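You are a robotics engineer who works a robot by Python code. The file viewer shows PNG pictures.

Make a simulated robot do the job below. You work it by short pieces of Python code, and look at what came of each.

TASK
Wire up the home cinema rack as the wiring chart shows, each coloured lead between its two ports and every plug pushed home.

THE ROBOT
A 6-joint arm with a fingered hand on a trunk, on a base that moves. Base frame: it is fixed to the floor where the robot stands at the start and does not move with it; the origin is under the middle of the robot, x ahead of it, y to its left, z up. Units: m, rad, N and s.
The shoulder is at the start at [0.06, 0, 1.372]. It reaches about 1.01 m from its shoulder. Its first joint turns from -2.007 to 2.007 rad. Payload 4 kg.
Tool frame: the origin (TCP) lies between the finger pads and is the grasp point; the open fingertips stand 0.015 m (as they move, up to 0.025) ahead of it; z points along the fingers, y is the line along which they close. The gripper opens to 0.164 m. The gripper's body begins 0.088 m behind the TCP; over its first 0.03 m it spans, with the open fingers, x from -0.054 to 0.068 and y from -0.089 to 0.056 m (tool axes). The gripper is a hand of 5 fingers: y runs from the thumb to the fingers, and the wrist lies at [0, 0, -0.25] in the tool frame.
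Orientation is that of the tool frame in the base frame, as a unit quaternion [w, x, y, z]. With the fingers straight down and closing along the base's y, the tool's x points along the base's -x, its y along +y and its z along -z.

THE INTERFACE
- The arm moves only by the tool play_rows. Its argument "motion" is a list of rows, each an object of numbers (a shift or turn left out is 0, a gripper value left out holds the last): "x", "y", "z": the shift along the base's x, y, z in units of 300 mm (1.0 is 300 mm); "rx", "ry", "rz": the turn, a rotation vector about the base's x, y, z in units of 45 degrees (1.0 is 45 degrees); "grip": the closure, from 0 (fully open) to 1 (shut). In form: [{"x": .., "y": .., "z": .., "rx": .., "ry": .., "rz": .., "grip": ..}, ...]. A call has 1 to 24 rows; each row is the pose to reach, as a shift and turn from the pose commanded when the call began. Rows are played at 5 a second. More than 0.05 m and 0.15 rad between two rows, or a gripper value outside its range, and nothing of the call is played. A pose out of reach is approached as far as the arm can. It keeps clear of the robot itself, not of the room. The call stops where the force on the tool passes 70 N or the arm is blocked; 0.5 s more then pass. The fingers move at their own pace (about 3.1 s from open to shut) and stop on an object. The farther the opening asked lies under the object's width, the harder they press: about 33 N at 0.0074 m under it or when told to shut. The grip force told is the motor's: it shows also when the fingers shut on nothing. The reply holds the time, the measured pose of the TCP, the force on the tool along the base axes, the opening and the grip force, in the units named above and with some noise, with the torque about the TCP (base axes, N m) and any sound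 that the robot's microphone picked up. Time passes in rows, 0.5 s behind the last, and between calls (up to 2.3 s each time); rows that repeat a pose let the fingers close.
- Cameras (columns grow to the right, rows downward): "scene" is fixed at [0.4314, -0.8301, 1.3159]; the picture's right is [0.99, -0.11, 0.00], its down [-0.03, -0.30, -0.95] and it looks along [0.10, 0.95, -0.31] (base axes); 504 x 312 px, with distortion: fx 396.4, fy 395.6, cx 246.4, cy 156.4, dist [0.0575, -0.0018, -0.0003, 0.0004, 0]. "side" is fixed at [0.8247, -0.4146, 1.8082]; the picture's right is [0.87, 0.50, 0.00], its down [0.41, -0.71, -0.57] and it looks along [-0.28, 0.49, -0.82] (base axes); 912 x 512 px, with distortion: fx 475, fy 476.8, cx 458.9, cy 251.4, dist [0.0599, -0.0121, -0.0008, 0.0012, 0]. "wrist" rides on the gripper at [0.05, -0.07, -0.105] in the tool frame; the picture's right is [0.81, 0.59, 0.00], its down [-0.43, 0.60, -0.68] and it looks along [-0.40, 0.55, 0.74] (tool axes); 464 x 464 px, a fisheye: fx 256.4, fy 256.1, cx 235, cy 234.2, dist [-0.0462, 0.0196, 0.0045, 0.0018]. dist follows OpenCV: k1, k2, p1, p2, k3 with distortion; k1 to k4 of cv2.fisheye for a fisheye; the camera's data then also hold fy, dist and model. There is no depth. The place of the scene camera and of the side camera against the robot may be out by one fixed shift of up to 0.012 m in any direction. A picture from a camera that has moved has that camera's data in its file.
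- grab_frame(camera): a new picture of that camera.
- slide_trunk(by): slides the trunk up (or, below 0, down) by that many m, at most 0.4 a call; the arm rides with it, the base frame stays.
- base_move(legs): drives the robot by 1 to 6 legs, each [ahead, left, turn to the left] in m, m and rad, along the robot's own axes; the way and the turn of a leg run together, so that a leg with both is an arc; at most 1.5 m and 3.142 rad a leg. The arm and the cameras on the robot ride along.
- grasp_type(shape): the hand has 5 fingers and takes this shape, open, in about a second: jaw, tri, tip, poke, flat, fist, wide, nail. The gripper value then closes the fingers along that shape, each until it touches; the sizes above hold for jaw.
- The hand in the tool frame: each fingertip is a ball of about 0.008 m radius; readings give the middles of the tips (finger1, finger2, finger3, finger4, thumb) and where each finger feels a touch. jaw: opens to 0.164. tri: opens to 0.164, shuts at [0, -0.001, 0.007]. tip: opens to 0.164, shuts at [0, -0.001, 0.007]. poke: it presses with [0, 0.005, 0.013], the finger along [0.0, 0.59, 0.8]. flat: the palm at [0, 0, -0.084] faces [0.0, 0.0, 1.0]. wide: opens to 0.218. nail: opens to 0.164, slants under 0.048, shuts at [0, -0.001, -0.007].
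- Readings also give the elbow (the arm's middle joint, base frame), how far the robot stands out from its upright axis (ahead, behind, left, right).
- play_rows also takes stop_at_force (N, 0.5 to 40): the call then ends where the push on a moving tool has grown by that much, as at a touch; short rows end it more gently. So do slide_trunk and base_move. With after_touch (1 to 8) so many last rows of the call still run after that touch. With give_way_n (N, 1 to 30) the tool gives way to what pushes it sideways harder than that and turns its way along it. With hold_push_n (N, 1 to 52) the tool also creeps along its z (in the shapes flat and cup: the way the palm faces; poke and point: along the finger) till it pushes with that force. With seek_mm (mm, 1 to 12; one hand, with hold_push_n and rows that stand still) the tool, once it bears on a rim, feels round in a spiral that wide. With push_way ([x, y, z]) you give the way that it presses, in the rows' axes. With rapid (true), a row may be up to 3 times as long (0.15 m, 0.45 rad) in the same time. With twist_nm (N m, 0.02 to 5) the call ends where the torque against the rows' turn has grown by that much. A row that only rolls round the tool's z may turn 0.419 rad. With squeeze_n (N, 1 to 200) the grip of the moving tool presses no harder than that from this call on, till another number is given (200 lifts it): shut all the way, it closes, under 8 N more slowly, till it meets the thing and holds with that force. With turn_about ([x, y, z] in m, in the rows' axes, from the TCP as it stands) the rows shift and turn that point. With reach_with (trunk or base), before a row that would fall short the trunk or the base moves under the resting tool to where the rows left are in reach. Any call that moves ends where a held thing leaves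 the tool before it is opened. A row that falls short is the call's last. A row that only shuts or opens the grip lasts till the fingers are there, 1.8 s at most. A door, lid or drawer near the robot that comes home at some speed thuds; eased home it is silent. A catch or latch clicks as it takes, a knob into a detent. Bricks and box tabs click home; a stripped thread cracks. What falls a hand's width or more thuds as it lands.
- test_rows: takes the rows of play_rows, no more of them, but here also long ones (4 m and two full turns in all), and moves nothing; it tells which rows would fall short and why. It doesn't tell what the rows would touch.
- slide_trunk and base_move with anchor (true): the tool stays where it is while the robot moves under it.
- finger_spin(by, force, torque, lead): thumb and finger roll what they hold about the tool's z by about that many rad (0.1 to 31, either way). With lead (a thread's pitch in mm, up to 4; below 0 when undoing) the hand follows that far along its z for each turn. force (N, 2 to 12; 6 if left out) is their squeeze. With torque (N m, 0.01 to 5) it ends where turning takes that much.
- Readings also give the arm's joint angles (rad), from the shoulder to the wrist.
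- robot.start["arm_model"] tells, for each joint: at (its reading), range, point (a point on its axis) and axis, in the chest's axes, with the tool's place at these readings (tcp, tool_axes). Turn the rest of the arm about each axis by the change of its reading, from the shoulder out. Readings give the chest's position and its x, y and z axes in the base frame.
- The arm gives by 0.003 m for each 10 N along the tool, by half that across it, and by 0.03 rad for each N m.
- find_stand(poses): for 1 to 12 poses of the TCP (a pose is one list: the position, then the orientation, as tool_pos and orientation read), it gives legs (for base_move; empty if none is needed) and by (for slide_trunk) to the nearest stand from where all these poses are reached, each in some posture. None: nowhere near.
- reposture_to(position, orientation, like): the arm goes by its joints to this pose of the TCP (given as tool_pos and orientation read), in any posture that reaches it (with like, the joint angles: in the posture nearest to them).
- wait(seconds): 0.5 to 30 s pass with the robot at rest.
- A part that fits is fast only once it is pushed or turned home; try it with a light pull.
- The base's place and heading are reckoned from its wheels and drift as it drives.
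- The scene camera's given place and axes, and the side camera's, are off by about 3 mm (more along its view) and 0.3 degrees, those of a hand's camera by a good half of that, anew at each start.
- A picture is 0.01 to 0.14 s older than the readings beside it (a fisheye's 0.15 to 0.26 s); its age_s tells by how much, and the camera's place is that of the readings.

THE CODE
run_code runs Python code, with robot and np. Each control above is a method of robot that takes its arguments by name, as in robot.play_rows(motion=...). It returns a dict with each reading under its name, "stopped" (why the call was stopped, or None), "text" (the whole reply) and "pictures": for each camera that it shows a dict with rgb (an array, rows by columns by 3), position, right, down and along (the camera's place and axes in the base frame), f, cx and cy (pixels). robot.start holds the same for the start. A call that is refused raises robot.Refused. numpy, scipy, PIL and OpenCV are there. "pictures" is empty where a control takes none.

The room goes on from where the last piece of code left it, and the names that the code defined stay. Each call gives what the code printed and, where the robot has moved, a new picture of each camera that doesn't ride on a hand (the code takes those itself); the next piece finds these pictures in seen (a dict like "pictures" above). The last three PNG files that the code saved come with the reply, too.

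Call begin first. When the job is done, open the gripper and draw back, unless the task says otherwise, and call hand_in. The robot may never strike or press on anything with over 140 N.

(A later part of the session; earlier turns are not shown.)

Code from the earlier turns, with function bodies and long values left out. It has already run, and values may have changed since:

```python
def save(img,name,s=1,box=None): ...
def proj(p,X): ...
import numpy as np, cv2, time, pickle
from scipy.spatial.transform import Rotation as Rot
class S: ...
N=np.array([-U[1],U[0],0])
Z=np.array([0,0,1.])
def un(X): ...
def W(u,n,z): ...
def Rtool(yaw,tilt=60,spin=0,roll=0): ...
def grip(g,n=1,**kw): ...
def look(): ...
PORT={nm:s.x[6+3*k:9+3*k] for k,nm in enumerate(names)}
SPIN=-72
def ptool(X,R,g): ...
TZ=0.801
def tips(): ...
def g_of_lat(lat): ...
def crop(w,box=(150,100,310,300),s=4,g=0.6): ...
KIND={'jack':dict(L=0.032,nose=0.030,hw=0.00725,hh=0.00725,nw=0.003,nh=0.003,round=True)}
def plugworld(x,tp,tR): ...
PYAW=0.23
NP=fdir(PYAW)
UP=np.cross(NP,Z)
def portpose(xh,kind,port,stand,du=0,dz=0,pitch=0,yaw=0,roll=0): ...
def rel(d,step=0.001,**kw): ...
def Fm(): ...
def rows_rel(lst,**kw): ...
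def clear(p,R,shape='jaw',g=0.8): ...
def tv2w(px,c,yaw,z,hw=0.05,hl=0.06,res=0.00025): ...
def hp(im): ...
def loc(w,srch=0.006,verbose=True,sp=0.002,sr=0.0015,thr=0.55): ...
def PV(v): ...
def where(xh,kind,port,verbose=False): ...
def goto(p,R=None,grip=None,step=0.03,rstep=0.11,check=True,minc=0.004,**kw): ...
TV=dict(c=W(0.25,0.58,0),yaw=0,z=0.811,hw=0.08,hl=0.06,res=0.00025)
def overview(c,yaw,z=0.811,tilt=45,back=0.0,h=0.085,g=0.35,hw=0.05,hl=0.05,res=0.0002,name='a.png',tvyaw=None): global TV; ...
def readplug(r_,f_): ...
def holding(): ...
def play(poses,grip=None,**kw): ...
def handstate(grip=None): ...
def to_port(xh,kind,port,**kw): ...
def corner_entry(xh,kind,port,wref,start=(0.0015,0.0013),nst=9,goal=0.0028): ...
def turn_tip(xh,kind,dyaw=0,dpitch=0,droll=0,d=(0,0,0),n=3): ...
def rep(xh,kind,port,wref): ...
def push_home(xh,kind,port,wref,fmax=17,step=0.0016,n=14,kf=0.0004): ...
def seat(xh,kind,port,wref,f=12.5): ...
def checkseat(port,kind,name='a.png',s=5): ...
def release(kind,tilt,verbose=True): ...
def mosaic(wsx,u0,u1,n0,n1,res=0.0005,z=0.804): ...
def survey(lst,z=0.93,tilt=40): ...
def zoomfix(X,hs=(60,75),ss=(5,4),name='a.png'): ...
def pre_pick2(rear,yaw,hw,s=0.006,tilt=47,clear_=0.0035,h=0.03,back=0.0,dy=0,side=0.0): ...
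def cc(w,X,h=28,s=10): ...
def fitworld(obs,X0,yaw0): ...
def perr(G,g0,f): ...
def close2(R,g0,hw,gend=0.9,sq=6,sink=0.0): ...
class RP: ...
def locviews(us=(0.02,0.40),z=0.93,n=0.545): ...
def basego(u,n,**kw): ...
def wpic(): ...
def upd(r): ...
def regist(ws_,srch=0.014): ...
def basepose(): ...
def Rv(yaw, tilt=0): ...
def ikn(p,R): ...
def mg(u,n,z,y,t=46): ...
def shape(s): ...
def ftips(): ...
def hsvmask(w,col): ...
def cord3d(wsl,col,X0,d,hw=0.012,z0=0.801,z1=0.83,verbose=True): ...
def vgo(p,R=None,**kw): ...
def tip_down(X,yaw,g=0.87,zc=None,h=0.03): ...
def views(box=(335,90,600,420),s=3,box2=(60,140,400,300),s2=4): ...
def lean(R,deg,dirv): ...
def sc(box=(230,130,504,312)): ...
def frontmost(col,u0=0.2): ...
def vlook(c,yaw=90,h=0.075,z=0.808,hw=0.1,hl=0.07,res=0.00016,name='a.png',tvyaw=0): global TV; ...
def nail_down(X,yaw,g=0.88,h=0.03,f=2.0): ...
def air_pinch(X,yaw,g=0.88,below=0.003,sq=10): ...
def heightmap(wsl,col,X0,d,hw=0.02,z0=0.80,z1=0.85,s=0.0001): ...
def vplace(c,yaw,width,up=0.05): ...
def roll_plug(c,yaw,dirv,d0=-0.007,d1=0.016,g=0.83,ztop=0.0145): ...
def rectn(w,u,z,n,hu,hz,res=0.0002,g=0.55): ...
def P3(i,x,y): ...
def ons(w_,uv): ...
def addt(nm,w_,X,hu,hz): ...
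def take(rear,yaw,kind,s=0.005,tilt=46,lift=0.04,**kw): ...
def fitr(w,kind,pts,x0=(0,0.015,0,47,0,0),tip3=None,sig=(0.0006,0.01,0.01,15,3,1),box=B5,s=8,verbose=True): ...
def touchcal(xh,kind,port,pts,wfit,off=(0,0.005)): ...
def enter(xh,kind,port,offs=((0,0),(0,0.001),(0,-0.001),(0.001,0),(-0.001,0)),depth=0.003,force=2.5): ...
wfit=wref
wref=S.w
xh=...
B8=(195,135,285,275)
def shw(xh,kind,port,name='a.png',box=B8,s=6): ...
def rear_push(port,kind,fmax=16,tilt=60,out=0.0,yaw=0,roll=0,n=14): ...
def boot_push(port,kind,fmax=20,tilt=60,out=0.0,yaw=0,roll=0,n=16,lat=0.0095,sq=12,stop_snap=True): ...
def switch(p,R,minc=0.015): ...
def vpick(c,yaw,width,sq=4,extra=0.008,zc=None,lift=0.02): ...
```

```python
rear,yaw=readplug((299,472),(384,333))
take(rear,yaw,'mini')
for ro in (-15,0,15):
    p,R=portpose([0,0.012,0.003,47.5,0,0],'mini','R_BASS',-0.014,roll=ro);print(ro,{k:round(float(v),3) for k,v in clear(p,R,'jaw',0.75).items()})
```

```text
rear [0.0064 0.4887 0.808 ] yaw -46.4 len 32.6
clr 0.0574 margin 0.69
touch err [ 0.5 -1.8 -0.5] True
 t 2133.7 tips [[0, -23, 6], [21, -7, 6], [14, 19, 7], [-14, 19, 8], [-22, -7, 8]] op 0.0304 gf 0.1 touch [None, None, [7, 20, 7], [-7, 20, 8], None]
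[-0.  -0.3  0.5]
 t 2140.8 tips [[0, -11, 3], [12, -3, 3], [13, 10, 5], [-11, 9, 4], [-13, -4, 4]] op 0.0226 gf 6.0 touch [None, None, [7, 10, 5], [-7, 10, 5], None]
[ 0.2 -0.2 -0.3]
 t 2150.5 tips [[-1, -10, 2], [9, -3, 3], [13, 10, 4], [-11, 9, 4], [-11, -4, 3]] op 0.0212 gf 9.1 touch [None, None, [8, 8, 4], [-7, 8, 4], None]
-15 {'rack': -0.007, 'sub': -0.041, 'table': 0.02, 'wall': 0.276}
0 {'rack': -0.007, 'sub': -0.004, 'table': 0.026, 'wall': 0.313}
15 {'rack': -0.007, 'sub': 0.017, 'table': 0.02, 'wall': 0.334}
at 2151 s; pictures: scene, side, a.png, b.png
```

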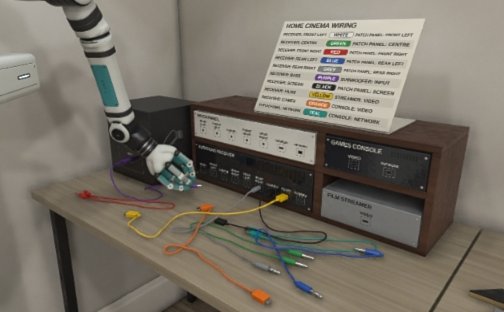

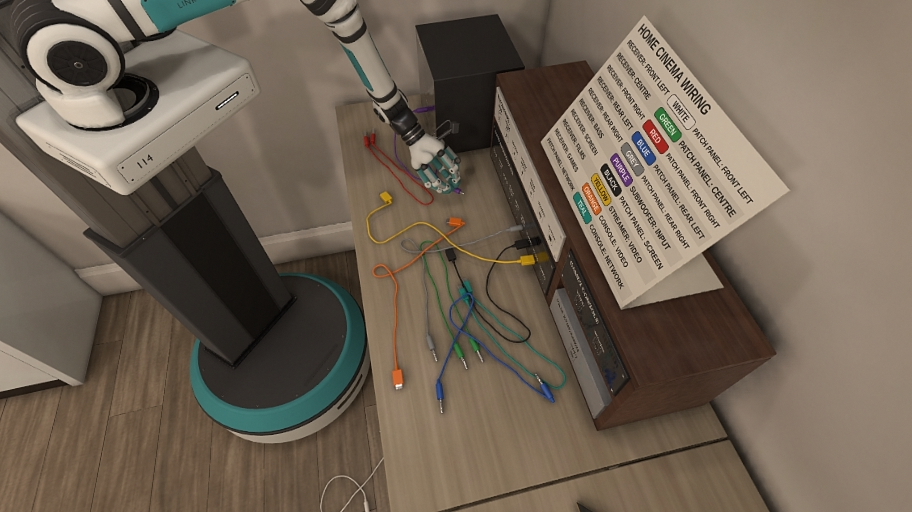

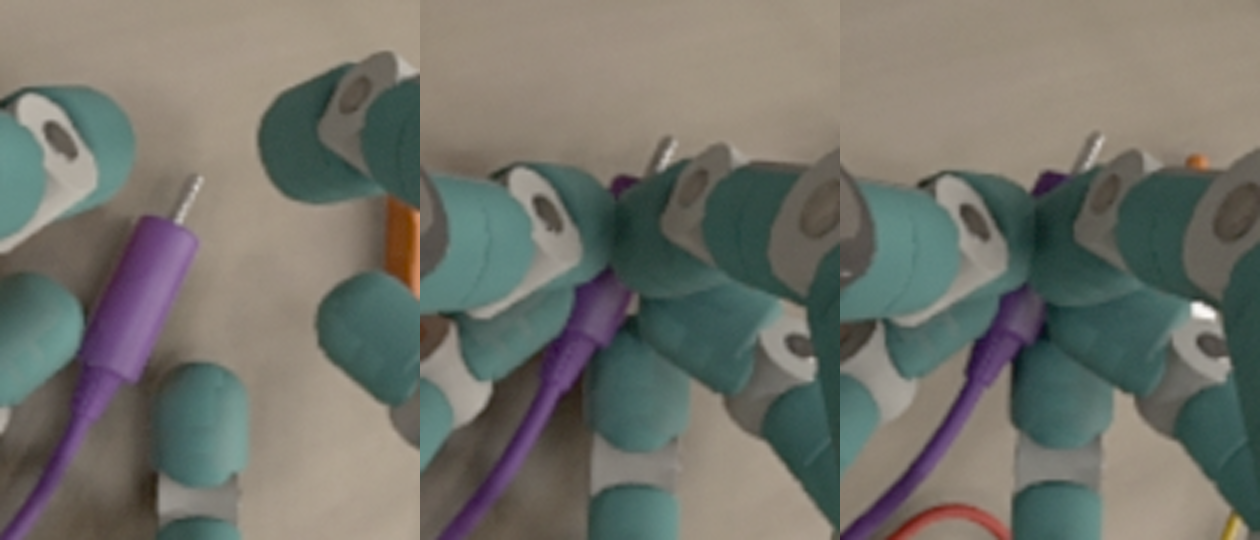

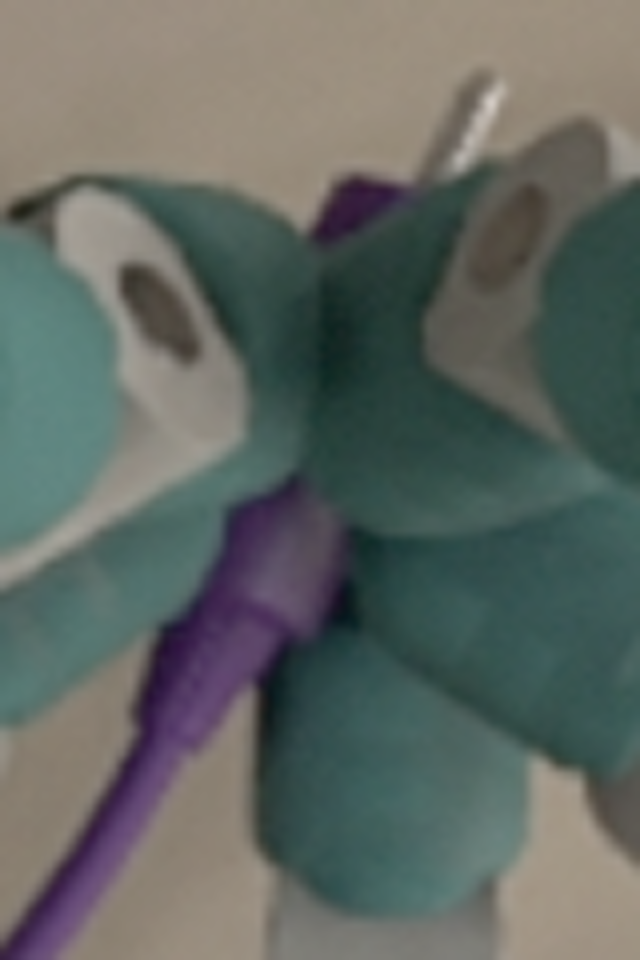

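```python
def approach(xh,kind,port,roll=0,via=None,**kw):
    if via is not None:
        for p_,R_ in via: goto(p_,R_,step=0.015,rstep=0.07)
    p,R=portpose(xh,kind,port,0.04,roll=roll,dz=0.008,**kw);goto(p,R,step=0.015,rstep=0.07)
    p,R=portpose(xh,kind,port,0.008,roll=roll,**kw);goto(p,R,step=0.008);look()
    assert holding()
def push_part(xh,kind,port,wref,fmax=7.0,step=0.002,n=20,kf=0.0004,dmax=None):
    dmax=KIND[kind]['nose']-0.003 if dmax is None else dmax;op0=S.r['opening']
    for k in range(n):
        F=Fm();st_=step if F[1]>-5 else step*0.6
        r=rows_rel([(PV((np.clip(F[0]*kf,-.0006,.0006),st_,np.clip((F[2]+0.2)*kf,-.0006,.0006))),None)]*2)
        e=rep(xh,kind,port,wref)
        if Fm()[1]<-fmax or e[1]>dmax or abs(S.r['opening']-op0)>0.0015: break
    return e
def release_soft(kind):
    F=Fm();rows_rel([(PV((0,min(0,(F[1]+2)*0.0004),0)),None)]*3);log=[np.round(Fm(),1).tolist()]
    grip(1.0,4,squeeze_n=1);look();log.append(np.round(Fm(),1).tolist())
    hw=KIND[kind]['hw']
    for g_ in np.linspace(g_of_lat(hw+0.005),g_of_lat(hw+0.009),3):
        rows_rel([(PV((0,0.0005,0.003)),g_)]*4);log.append(np.round(Fm(),1).tolist())
    rows_rel([(PV((0,-0.003,0.006)),None),(PV((0,-0.010,0.014)),None),(PV((0,-0.020,0.022)),None),(PV((0,-0.028,0.025)),0.55)]+[(PV((0,-0.030,0.025)),0.5)]*3,squeeze_n=6)
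    print('release',log)
def plug_round(kind,port,pts,roll=0,via=None,x0=(0,0.012,0.003,47.5,0,0)):
    global xh,wref,wfit
    wfit=S.w;xh=fitr(wfit,kind,pts,x0=x0);approach(xh,kind,port,roll,via);wref=S.w
    where(xh,kind,port,True);shw(xh,kind,port,'c.png')
    x2=touchcal(xh,kind,port,pts,wfit)
    assert x2 is not None and abs(x2[4])<8
    xh=x2;p,R=portpose(xh,kind,port,0.005,roll=roll);goto(p,R,step=0.003,rstep=0.02)
    ok=enter(xh,kind,port)
    if not ok: shw(xh,kind,port);return None
    e=push_part(xh,kind,port,wref);shw(xh,kind,port);return e
e=plug_round('mini','R_BASS',dict(tip=(490,72),boot=(168,737,0.8),rear=(255,622,1.0),ax=(447,155)),roll=12,via=[(W(0.02,0.50,0.87),Rtool(0,47,SPIN))])
```

```text
fit [ 0.1 10.3  0.3] [49.2 -1.3  0. ] res [-0.4 -0.2  1.3  0.8 -2.3 -1.4 -0.8]
loc n=9 d(unz)mm [-0.2 -2.5 -0.4] sd [0.3 0.4 0.4] rot [0.35 0.33 0.04] med px 0.46
servo 1 [-0.6 -5.5  4.7]
touch [ 1.5 -1.   5.1] [ 0.  -1.3 -0.2] True
fit [ 0.8 11.4  2.3] [48.7 -1.3  0. ] res [-0.6  0.2  1.4 -0.4 -2.3 -2.1 -0.7 -0.2 -0.  -0.7]
servo 2 [-0.  -3.  -0.3]
  try [0.7 2.8 0.1] [-0.3 -1.6 -0.2]
[ 0.   3.9 -0.5] F [-0.2 -2.8 -0.5] yaw 0.1 pitch 0.1 slip -0.4 mm (side -0.2 px, ncc 0.97) 0.0206
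[-0.7  4.9 -1.2] F [ 0.5 -6.  -0. ] yaw 0.1 pitch -0.0 slip -0.6 mm (side -0.4 px, ncc 0.95) 0.0206
[-0.6  5.3 -1.9] F [ 0.4 -6.2  0.4] yaw 0.1 pitch 0.0 slip -0.4 mm (side -0.5 px, ncc 0.95) 0.0206
[ 0.3  8.6 -0.7] F [-0.2 -4.9  1.2] yaw 0.1 pitch 0.1 slip -1.6 mm (side -0.9 px, ncc 0.79) 0.0205
[ 0.3  9.1 -0.4] F [ 0.2 -5.8  0.3] yaw 0.1 pitch 0.0 slip -1.3 mm (side -0.6 px, ncc 0.78) 0.0205
[ 0.4 11.2  0.1] F [-0.6 -6.   0.7] yaw 0.1 pitch 0.0 slip -0.5 mm (side -0.1 px, ncc 0.78) 0.0205
at 2187 s; pictures: scene, side, c.png, a.png
```

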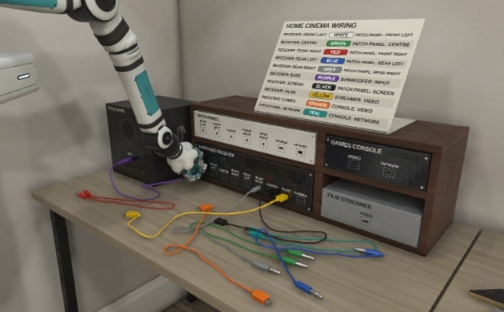

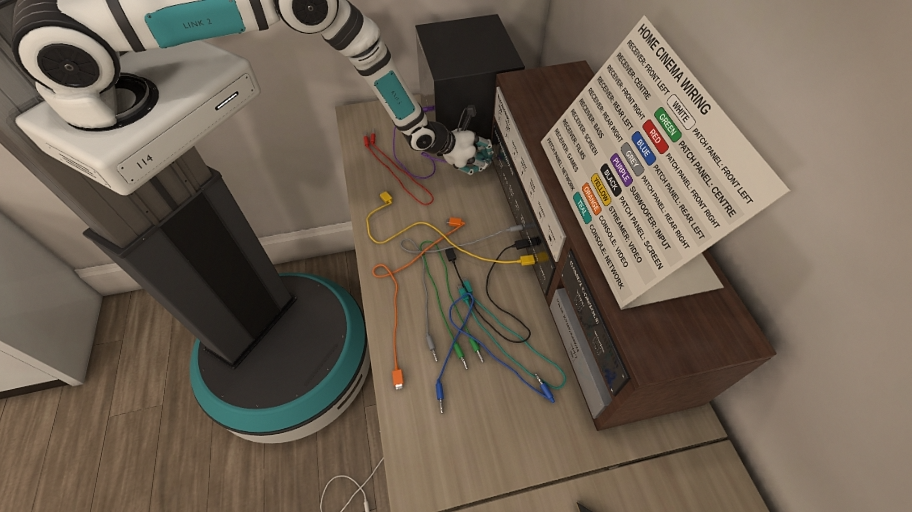

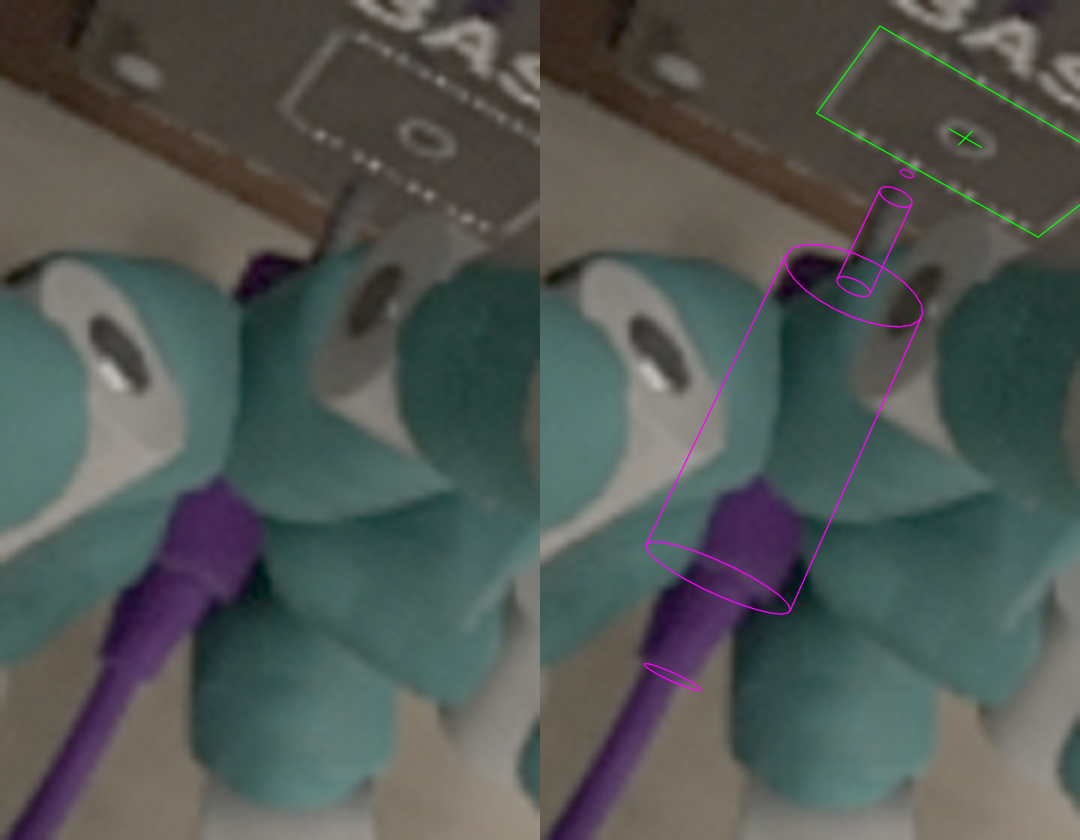

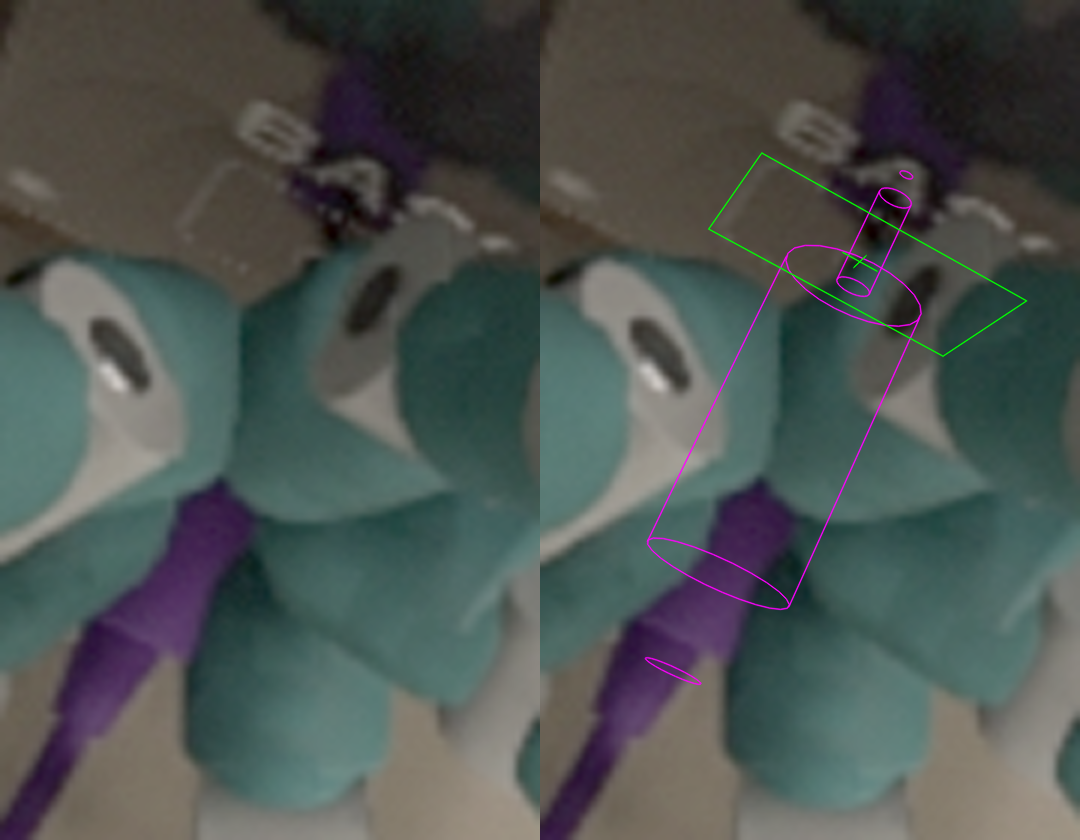

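```python
def _up(w_): return cv2.resize(np.log(w_['rgb'].astype(np.float32)+15),None,fx=4,fy=4,interpolation=cv2.INTER_CUBIC)
def trk0(w_,xh,kind,s0=0.0):
    X,R=plugworld(xh,w_['tp'],w_['tR']);ss=np.arange(-0.03,0.01,0.0001)
    path=proj(w_,X+np.outer(ss-0.006,R[:,1]));S.trk=dict(ss=ss,path=path,c=path[np.argmin(abs(ss-s0))].copy(),im=_up(w_),s=s0)
def trk(w_,h=7,k=7):
    T=S.trk;B_=_up(w_);x,y=np.round(T['c']*4+1.5).astype(int);H=h*4;K_=k*4
    t=T['im'][y-H:y+H,x-H:x+H];yy,xx=np.mgrid[-H:H,-H:H];d=T['path'][-1]-T['path'][0];d/=np.linalg.norm(d)
    m=((abs(xx*d[1]-yy*d[0])<5.5*4)&(abs(xx*d[0]+yy*d[1])<7*4)).astype(np.float32)
    t0=t-(t*m[...,None]).sum((0,1))/m.sum()
    sc_=np.full((2*K_+1,2*K_+1),-1.0)
    for dy in range(-K_,K_+1,1):
        for dx in range(-K_,K_+1,1):
            if abs(dx*d[1]-dy*d[0])>8: continue
            b=B_[y-H+dy:y+H+dy:2,x-H+dx:x+H+dx:2];mm=m[::2,::2,None];b0=(b-(b*mm).sum((0,1))/mm.sum())*mm;a0=t0[::2,::2]*mm
            sc_[dy+K_,dx+K_]=(a0*b0).sum()/np.sqrt((a0*a0).sum()*(b0*b0).sum())
    j=np.unravel_index(np.argmax(sc_),sc_.shape);T['c']=T['c']+(np.array([j[1],j[0]])-K_)/4;T['im']=B_
    i=np.argmin(np.linalg.norm(T['path']-T['c'],axis=1));T['s']=T['ss'][i];return T['s'],sc_.max()
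def rep2(xh,kind,port):
    e=where(xh,kind,port);s_,v=trk(S.w);print(np.round(e*1000,1),'F',np.round(Fm(),1),'slip %.1f (%.2f) depth %.1f'%(s_*1000,v,(e[1]+s_)*1000),S.r['opening'],S.r['grip_force']);return e,e[1]+s_
trk0(S.w,xh,'mini',-0.0065);ims=[crop(S.w,B8,3,0.55)]
rows_rel([(-NP*0.0012,None)]*2);grip(1.0,4,squeeze_n=16);rep2(xh,'mini','R_BASS');ims.append(crop(S.w,B8,3,0.55))
for k in range(4):
    F=Fm();rows_rel([(PV((np.clip(F[0]*.0004,-.0006,.0006),0.0015,np.clip(F[2]*.0004,-.0006,.0006))),None)]*2);e,d=rep2(xh,'mini','R_BASS');ims.append(crop(S.w,B8,3,0.55))
    if Fm()[1]<-12 or e[1]>0.016: break
save(np.hstack(ims),'a.png');tips()
```

```text
[ 0.4 10.6 -0.2] F [-0.2 -4.6  0.2] slip -6.4 (0.99) depth 4.2 0.0197 15.5
[ 0.3 10.6 -0.2] F [-0.1 -6.2  0. ] slip -6.4 (1.00) depth 4.2 0.0198 15.9
[ 0.4 10.9 -0.5] F [-0.4 -8.1 -0.2] slip -6.4 (0.99) depth 4.5 0.0198 16.6
[-0.5 12.5 -0.1] F [ 0.5 -6.5  0.5] slip -6.9 (0.99) depth 5.6 0.0197 0.0
[ 0.4 16.2  1.2] F [ 0.  -4.3  1.6] slip -9.0 (0.90) depth 7.2 0.0056 5.2
 t 2197.8 tips [[3, -8, 7], [14, -3, 6], [13, 11, 5], [-11, 10, 6], [-7, -3, 5]] op 0.0056 gf 5.2 touch [None, None, [8, 10, 6], [-7, 9, 7], None]
at 2198 s; pictures: scene, side, a.png
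```

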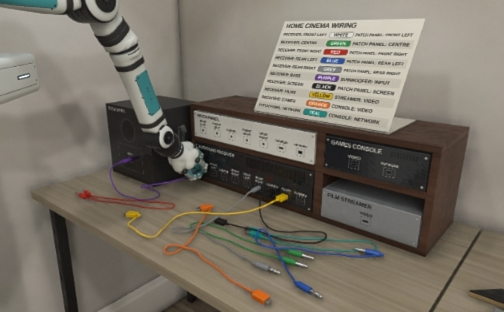

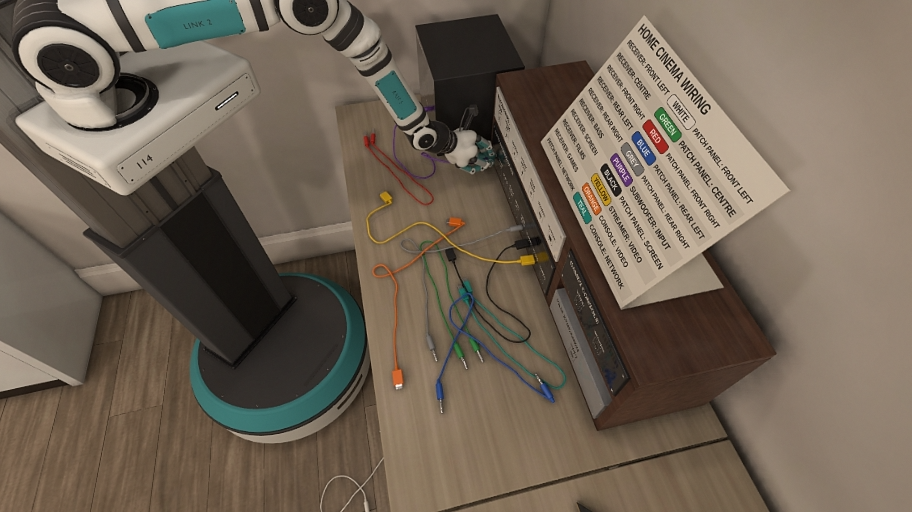

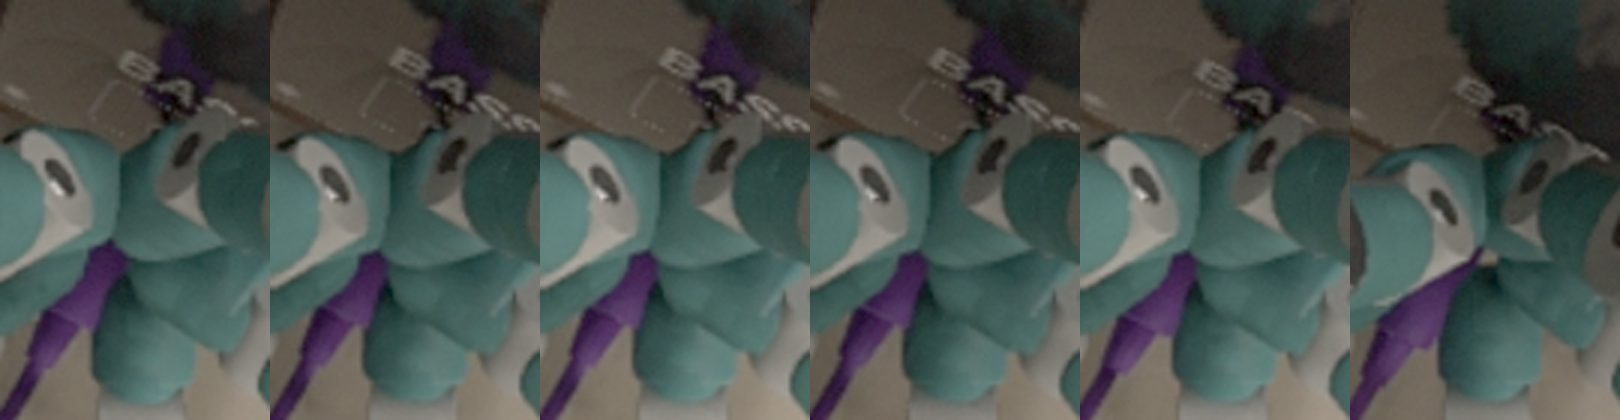

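```python
release_soft('mini');checkseat('R_BASS','mini',s=7)
```

```text
release [[1.4, -3.3, 1.4], [1.6, -3.5, 3.0], [0.9, -2.9, 0.7], [-0.1, -9.3, -2.9], [-0.4, -14.1, -4.5]]
at 2206 s; pictures: scene, side, a.png
```

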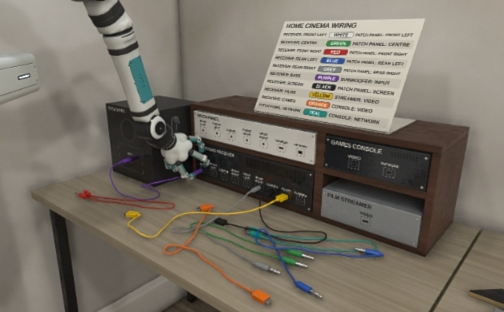

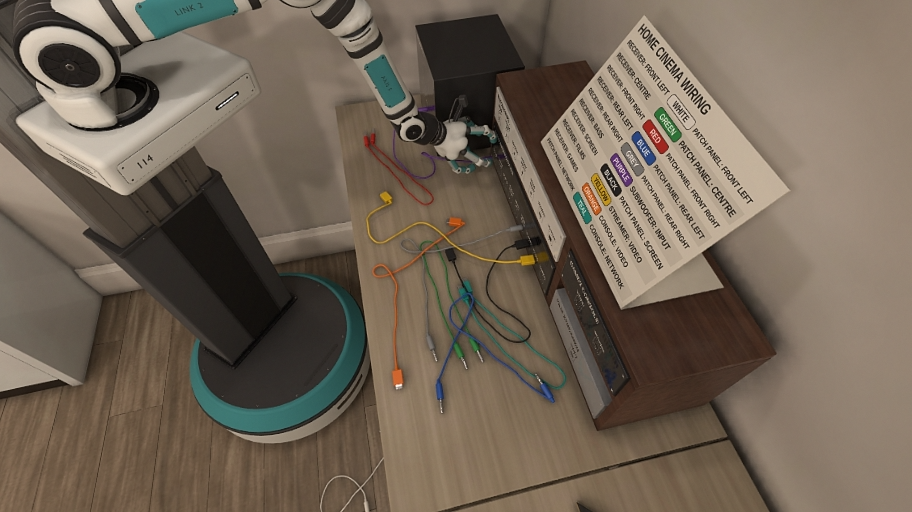

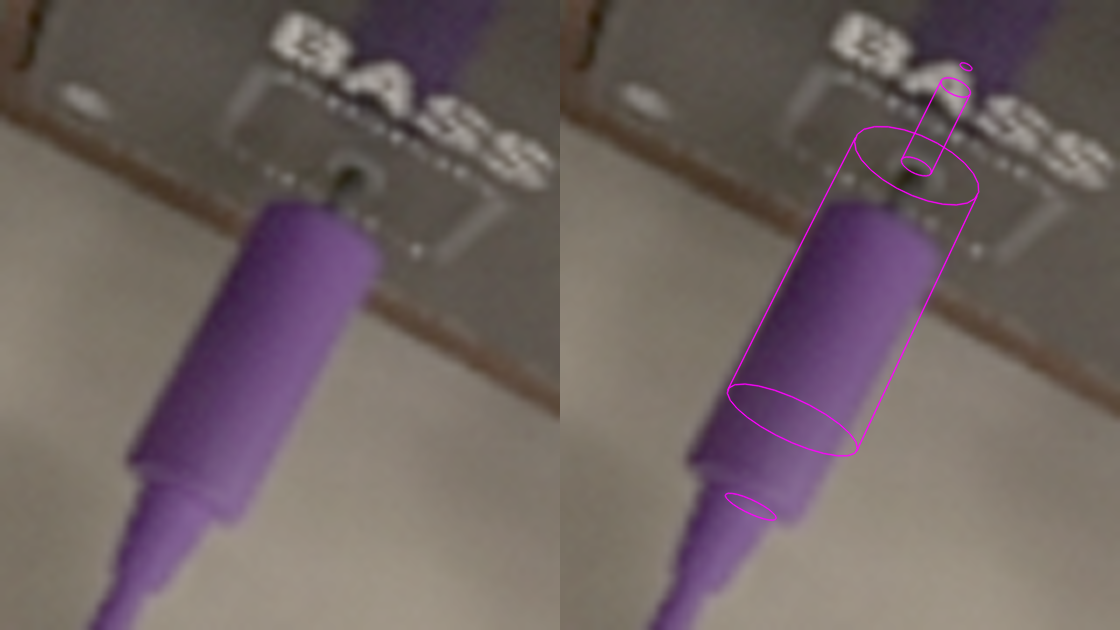

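```python
print(boot_push('R_BASS','mini',out=0.009,roll=12));checkseat('R_BASS','mini',s=7)
```

```text
[ 0.8 -8.6  1.6] [-0.4 -4.  -0.3]
[ 0.6 -7.2  1.8] [ 0.2 -4.8  0.3]
[ 0.6 -7.1  1.6] [-0.2 -8.2  0.7]
[ 0.6 -6.8  1.1] [ -0.5 -10.1   0.5]
[ 0.7 -6.7  0.9] [ -0.6 -12.4   0.4]
[ 0.8 -6.2  0.5] [ -0.3 -15.6   0.9]
[ 0.5 -6.4 -0. ] [ -0.3 -19.1   0.7]
[ 0.2 -5.8 -0.8] [ -0.  -22.4   1. ]
 t 2226.6 tips [[3, -10, 8], [7, -1, 7], [8, 13, 5], [-9, 12, 6], [-4, -1, 6]] op 0.002 gf 4.9 touch [None, None, [6, 12, 12], [-6, 11, 14], None]
opened [-0.1  0.   0.3]
False
at 2233 s; pictures: scene, side, b.png, a.png
```

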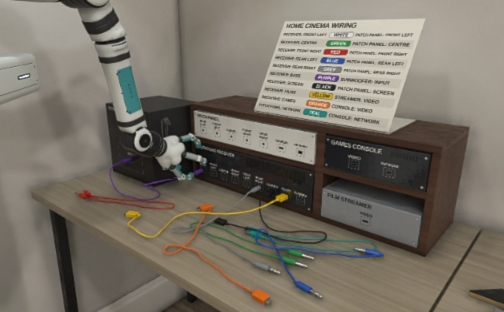

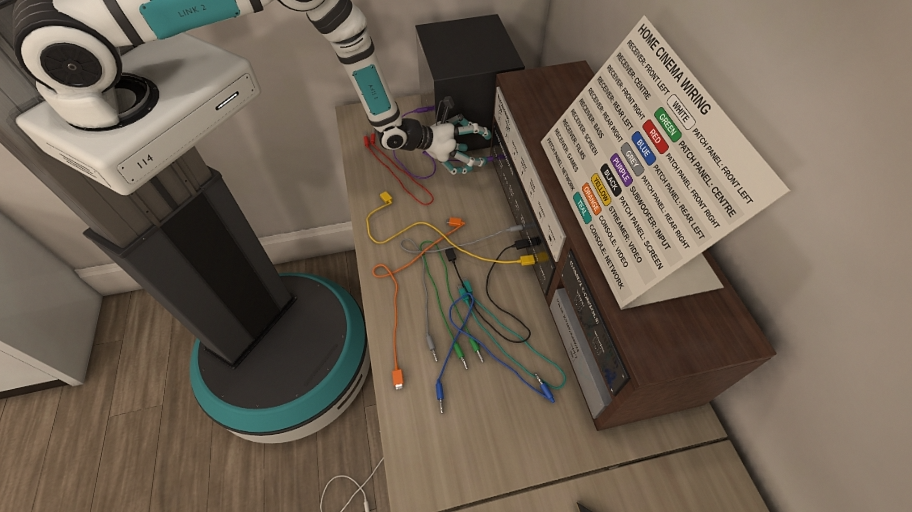

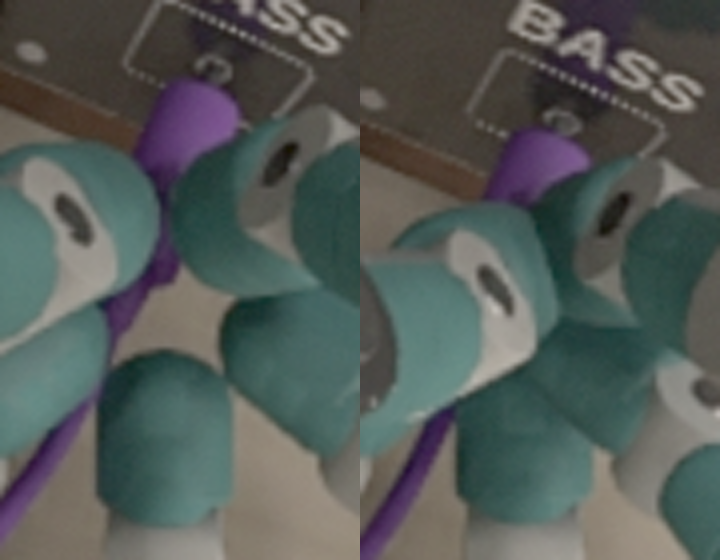

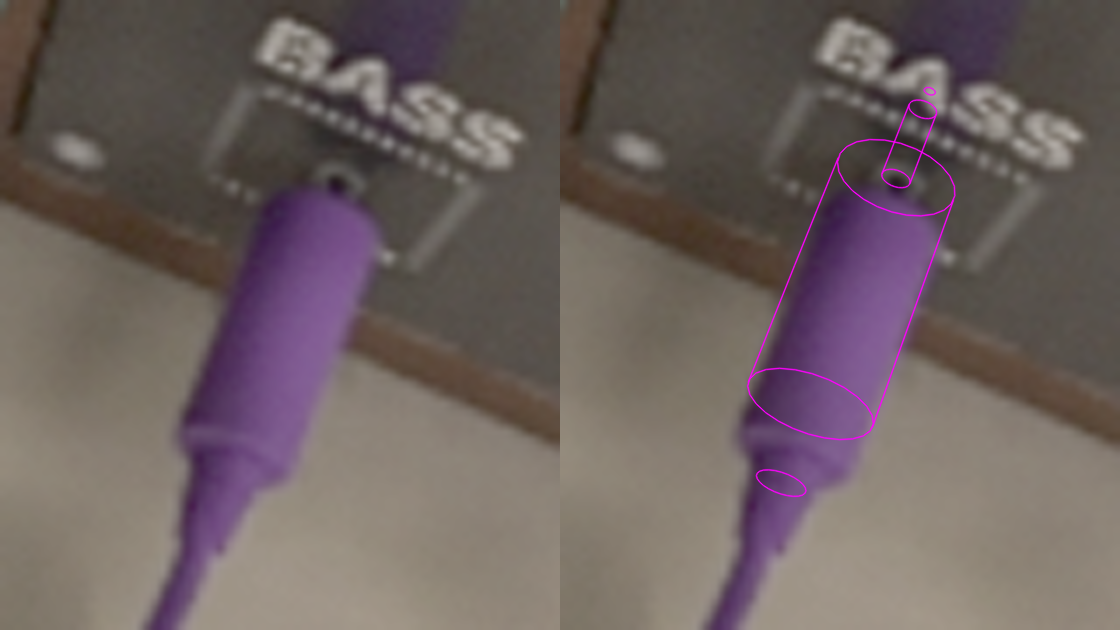

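```python
def boot_start(port,kind,tilt=60,out=0.0,yaw=0,roll=0,lat=0.0095,sq=12,dz=-0.001):
    k=KIND[kind];g=g_of_lat(lat);R=Rot.from_rotvec(NP*np.radians(roll)).as_matrix()@Rtool(PYAW+yaw,tilt,SPIN)
    G=PORT[port]-NP*(k['L']+0.0075);G0=G-NP*out+Z*dz;S.G=G;S.dl=np.zeros(3)
    goto(ptool(G0-NP*0.016+Z*0.025,R,g),R,step=0.015);grip(g,2,squeeze_n=sq);grip(g,2);berr()
    goto(ptool(G0-NP*0.014,R,g)-S.dl,R,step=0.005)
    for i in range(2):
        e=berr()+NP*(0.010+out)-Z*dz;rows_rel([(-e,None)]*2)
    S.w0=look();S.F0=Fm()
    rel(NP*0.010,step=0.001,stop_at_force=2.5);grip(1.0,4,squeeze_n=sq)
def berr():
    wl=loc(look(),verbose=False)
    if wl is not None: S.dl=wl['tp']-S.p
    ft=np.array(S.r['fingertips'])[2:4].mean(0);return S.p+S.dl+S.R@ft-S.G
def bprint(e): print(np.round(np.array([e@UP,e@NP,e[2]])*1000,1),np.round(Fm(),1))
def boot_end():
    tips();S.w1=S.w
    go=g_of_lat(0.0135);grip(go,2,squeeze_n=3);grip(go,2)
    rows_rel([(PV((0,-0.006,0.002)),None),(PV((0,-0.012,0.005)),None),(PV((0,-0.018,0.012)),None),(PV((0,-0.024,0.022)),None),(PV((0,-0.030,0.032)),0.6)]+[(PV((0,-0.032,0.04)),0.45)]*3)
boot_start('R_BASS','mini',out=0.0065,roll=12)
for i in range(5):
    F=Fm();rows_rel([(PV((np.clip(F[0]*0.0003,-.0007,.0007),0.002,np.clip(F[2]*0.0003,-.0007,.0007))),None)]*2);e=berr();bprint(e)
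    if Fm()[1]<-12: break
for du,dz in [(0,0.0015),(0,0.0015),(0,-0.003),(0,-0.0015),(0,-0.0015),(0,0.003),(0.002,0),(-0.004,0),(0.002,0)]:
    F=Fm();r=rows_rel([(PV((du,np.clip((14+F[1])*0.0006,-0.001,0.002),dz)),None)]*2);e=berr();print((du,dz),end=' ');bprint(e)
    if 'heard' in r or 'heard' in S.r: break
save(crop(S.w,B8,5,0.55),'a.png');tips()
```

```text
[-0.6 -6.2  1.7] [ 0.6 -5.3  0.2]
[ 0.4 -5.3  1.2] [ 0.6 -7.9  0.4]
[ 0.7 -4.7  0.9] [  0.  -10.2   0.3]
[ 1.5 -3.4  1.1] [  0.3 -12.    0.5]
(0, 0.0015) [ 1.2 -2.5  0.4] [ -0.2 -12.9   0.2]
SOUND heard snap
(0, 0.0015) [1.1 0.8 2.6] [-0.3 -8.8 -0.6]
 t 2253.0 tips [[3, -10, 10], [7, 2, 6], [9, 10, 6], [-10, 12, 7], [-6, -2, 6]] op 0.0007 gf 5.0 touch [None, None, [5, 10, 11], [-5, 11, 10], None]
at 2253 s; pictures: scene, side, a.png
```

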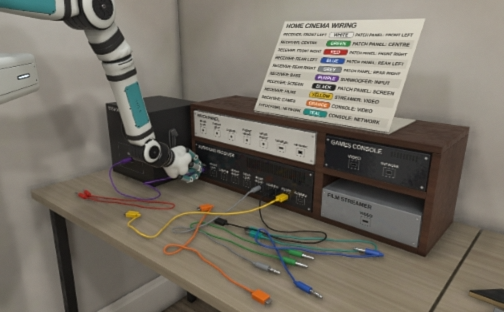

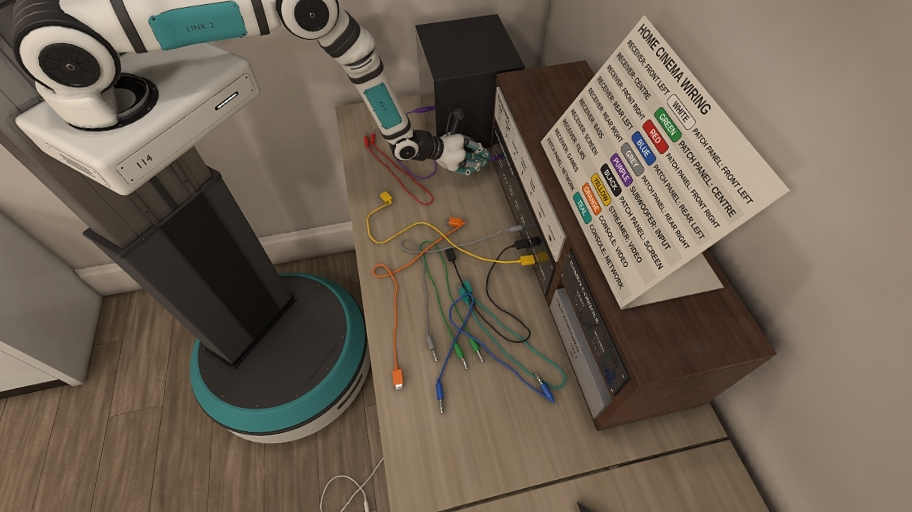

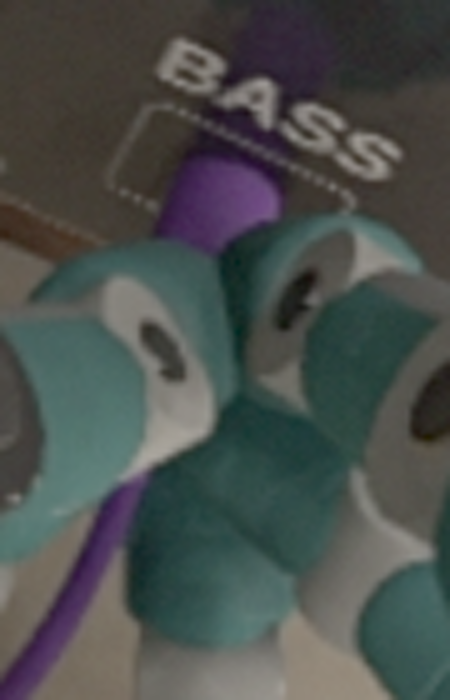

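```python
def boot_go(fmax=18,n=30,fz=-0.3):
    snap=False;hist=[];wig=[(0,0.0015),(0,0.0015),(0.002,-0.0015),(-0.004,0),(0.002,-0.003),(0,0.0015)];wi=0
    for i in range(n):
        F=Fm();du,dz=np.clip(F[0]*0.0003,-.0007,.0007),np.clip((F[2]-fz)*0.0005,-.001,.001);dn=0.002
        if not snap and F[1]<-12.5:
            du,dz=wig[wi%len(wig)];wi+=1;dn=float(np.clip((min(14+wi,fmax)+F[1])*0.0006,-0.001,0.002))
        r=rows_rel([(PV((du,dn,dz)),None)]*2);e=berr();bprint(e)
        h='heard' in r or 'heard' in S.r;snap|=h
        if (snap and not h and Fm()[1]<-13) or e@NP>0.008 or wi>9 or (wi>2 and e@NP>0.0015): break
    return snap
def boot_push(port,kind,out=0.0,**kw):
    boot_start(port,kind,out=out,**kw);sn=boot_go();boot_end();checkseat(port,kind,s=6);print('snap',sn);return sn
for i in range(4):
    rows_rel([(NP*0.002,None)]*2);bprint(berr())
    if Fm()[1]<-13: break
boot_end();checkseat('R_BASS','mini',s=6,name='b.png')
goto(W(-0.02,0.5,0.92),Rtool(0,50,SPIN),minc=0.005);goto(W(-0.1,0.33,0.93),Rtool(60,46,SPIN),minc=0.01)
w=overview(W(-0.262,0.30,0),92,z=0.808,hw=0.07,hl=0.08)
```

```text
[1.  1.1 2.3] [  0.3 -11.   -1.3]
[1.  1.5 1.9] [  0.4 -14.4  -0.3]
 t 2254.9 tips [[2, -9, 9], [7, 2, 6], [9, 11, 6], [-10, 12, 7], [-6, -2, 6]] op 0.0007 gf 4.7 touch [None, None, [5, 11, 12], [-6, 12, 11], None]
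at 2268 s; pictures: scene, side, b.png, a.png
```

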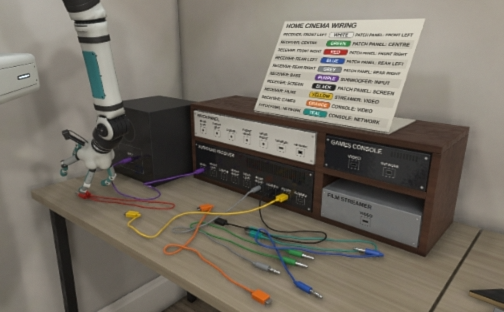

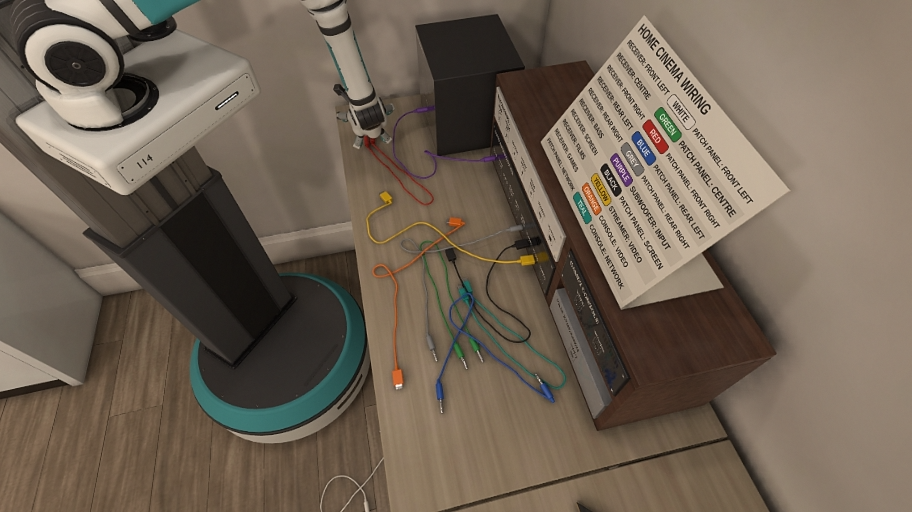

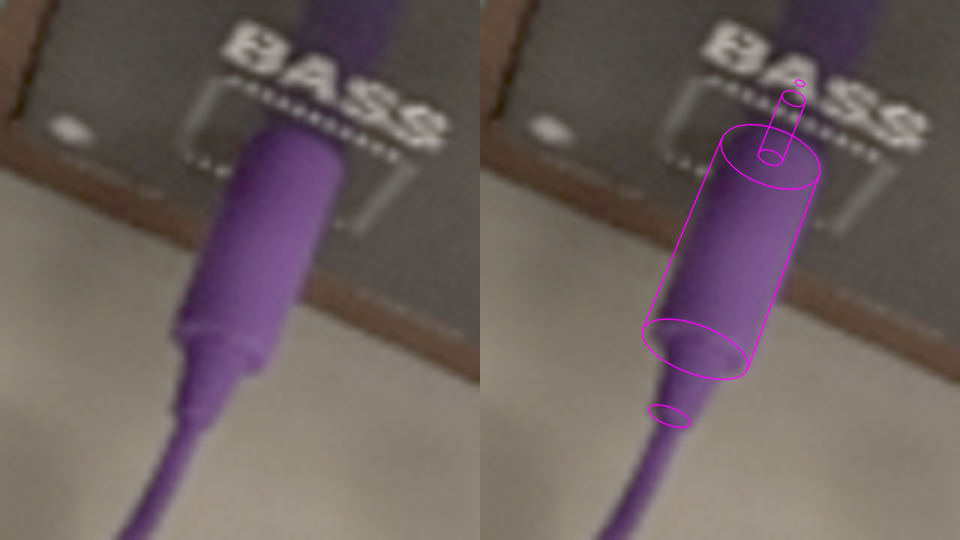

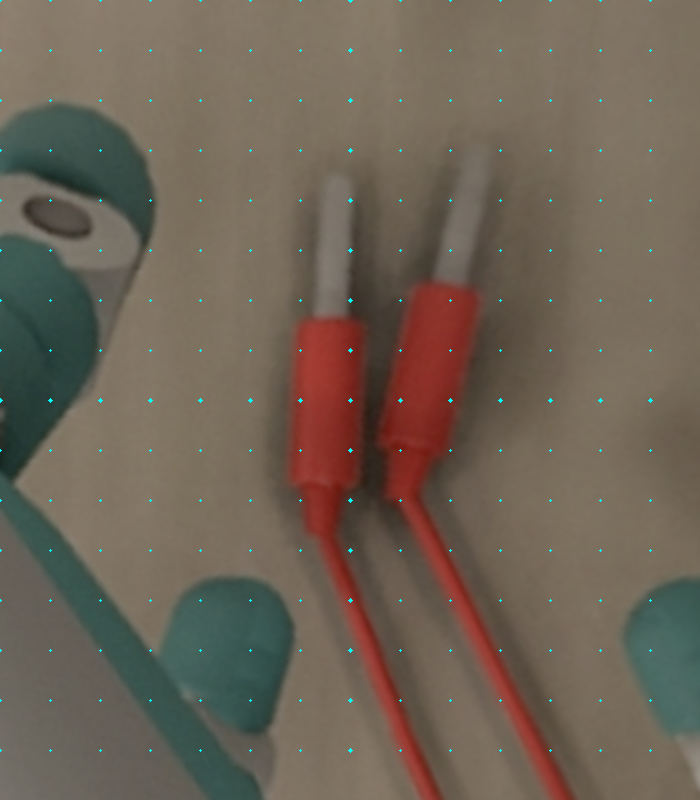

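```python
def roll3(c,yaw,dirv,fi=2,d0=-0.009,d1=0.03,g=0.3,ztop=0.0145,tilt=35,sink=0.001):
    R=Rtool(yaw,tilt,SPIN);grip(g,2,squeeze_n=6);grip(g,1);look();th=R@np.array(S.r['fingertips'][fi])
    X=np.array([c[0],c[1],TZ+ztop+0.008])+dirv*d0;P_=X-th
    goto(P_+Z*0.012,R,step=0.01);look();e=S.p-(P_+Z*0.012);e[2]=0
    goto(P_+Z*0.003-e*0.7,R,step=0.003);look();e=S.p-P_;e[2]=0
    goto(P_-Z*0.012-e*0.7,R,step=0.0012,stop_at_force=1.3);look();print('touch',np.round(un(S.p-P_)*1000,1),np.round(Fm(),1))
    n=10;rows_rel([(dirv*(d1-d0)*k/n-Z*sink,None) for k in range(1,n+1)]);print(np.round(Fm(),1));rel(Z*0.03,step=0.01)
c=tv2w((430,370),**TV);print(un(c))
roll3(c,85,N,d0=-0.0095,d1=0.035)
w=overview(W(-0.262,0.305,0),92,z=0.808,hw=0.07,hl=0.08)
```

```text
[-0.2686  0.3158  0.808 ]
touch [ 0.4 -0.1 -5. ] [ 0.1 -0.4  0.3]
[ 0.7 -0.8 -0.2]
at 2284 s; pictures: scene, side, a.png
```

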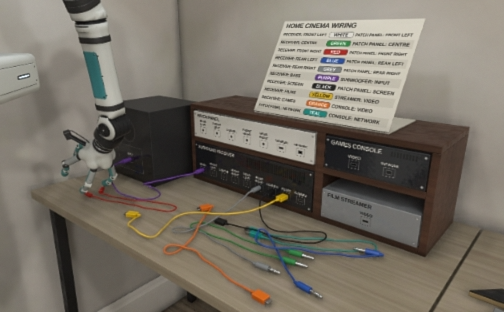

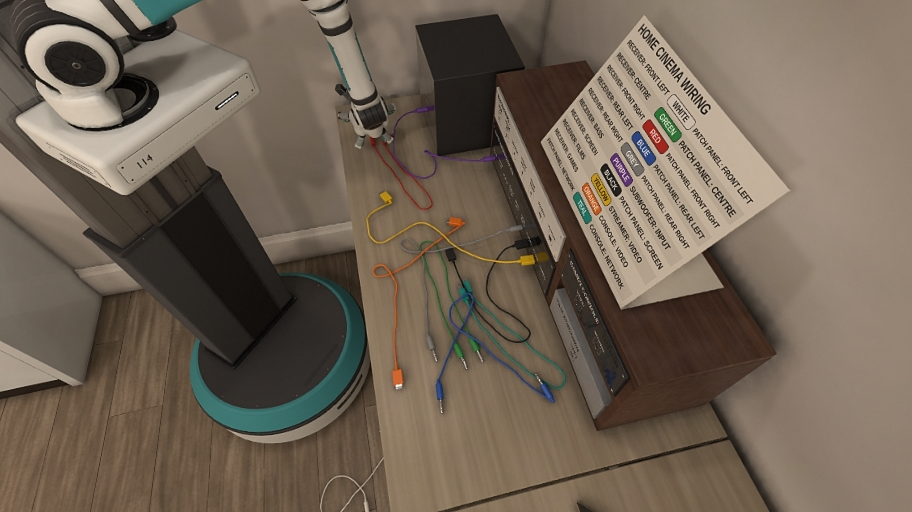

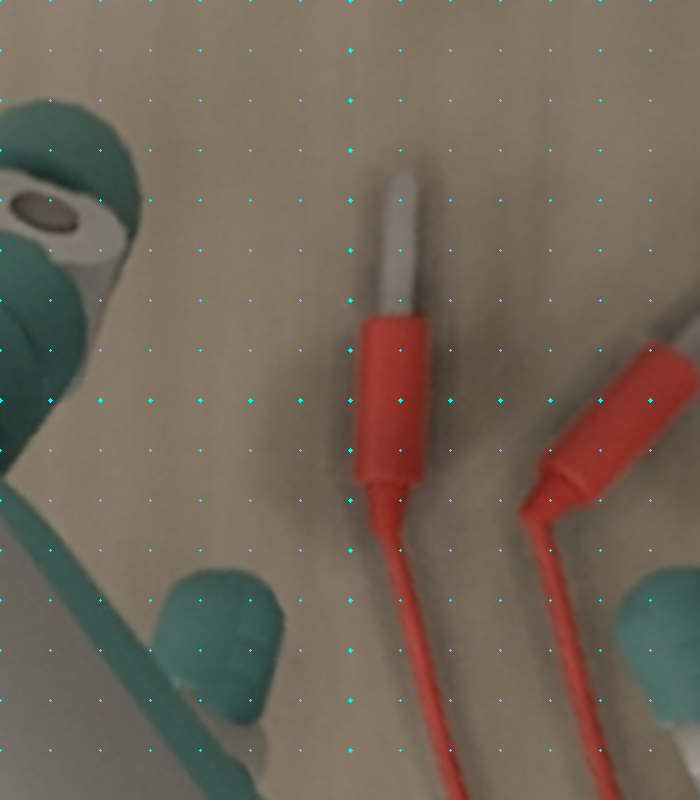

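```python
rear,yaw=readplug((388,484),(397,318))
take(rear,yaw,'jack',clear_=0.003,side=-0.001)
```

```text
rear [-0.2455  0.3132  0.808 ] yaw 88.9 len 33.2
clr 0.1032 margin 0.64
touch err [ 2.3 -0.3  2.3] True
 t 2297.1 tips [[-1, -23, 7], [22, -7, 7], [14, 22, 8], [-14, 19, 7], [-22, -6, 7]] op 0.0294 gf 0.1 touch [None, None, [11, 26, 10], [-6, 20, 9], None]
[-0.3  0.   0.5]
 t 2304.0 tips [[0, -11, 3], [10, -5, 3], [12, 10, 5], [-14, 11, 5], [-12, -4, 4]] op 0.0207 gf 5.5 touch [None, None, [7, 10, 5], [-8, 9, 6], None]
[ 0.1  0.1 -0.3]
 t 2313.1 tips [[-2, -10, 3], [9, -3, 4], [12, 9, 6], [-12, 9, 4], [-10, -4, 4]] op 0.0182 gf 8.9 touch [None, None, [7, 8, 5], [-8, 8, 5], None]
at 2313 s; pictures: scene, side, a.png, b.png
```

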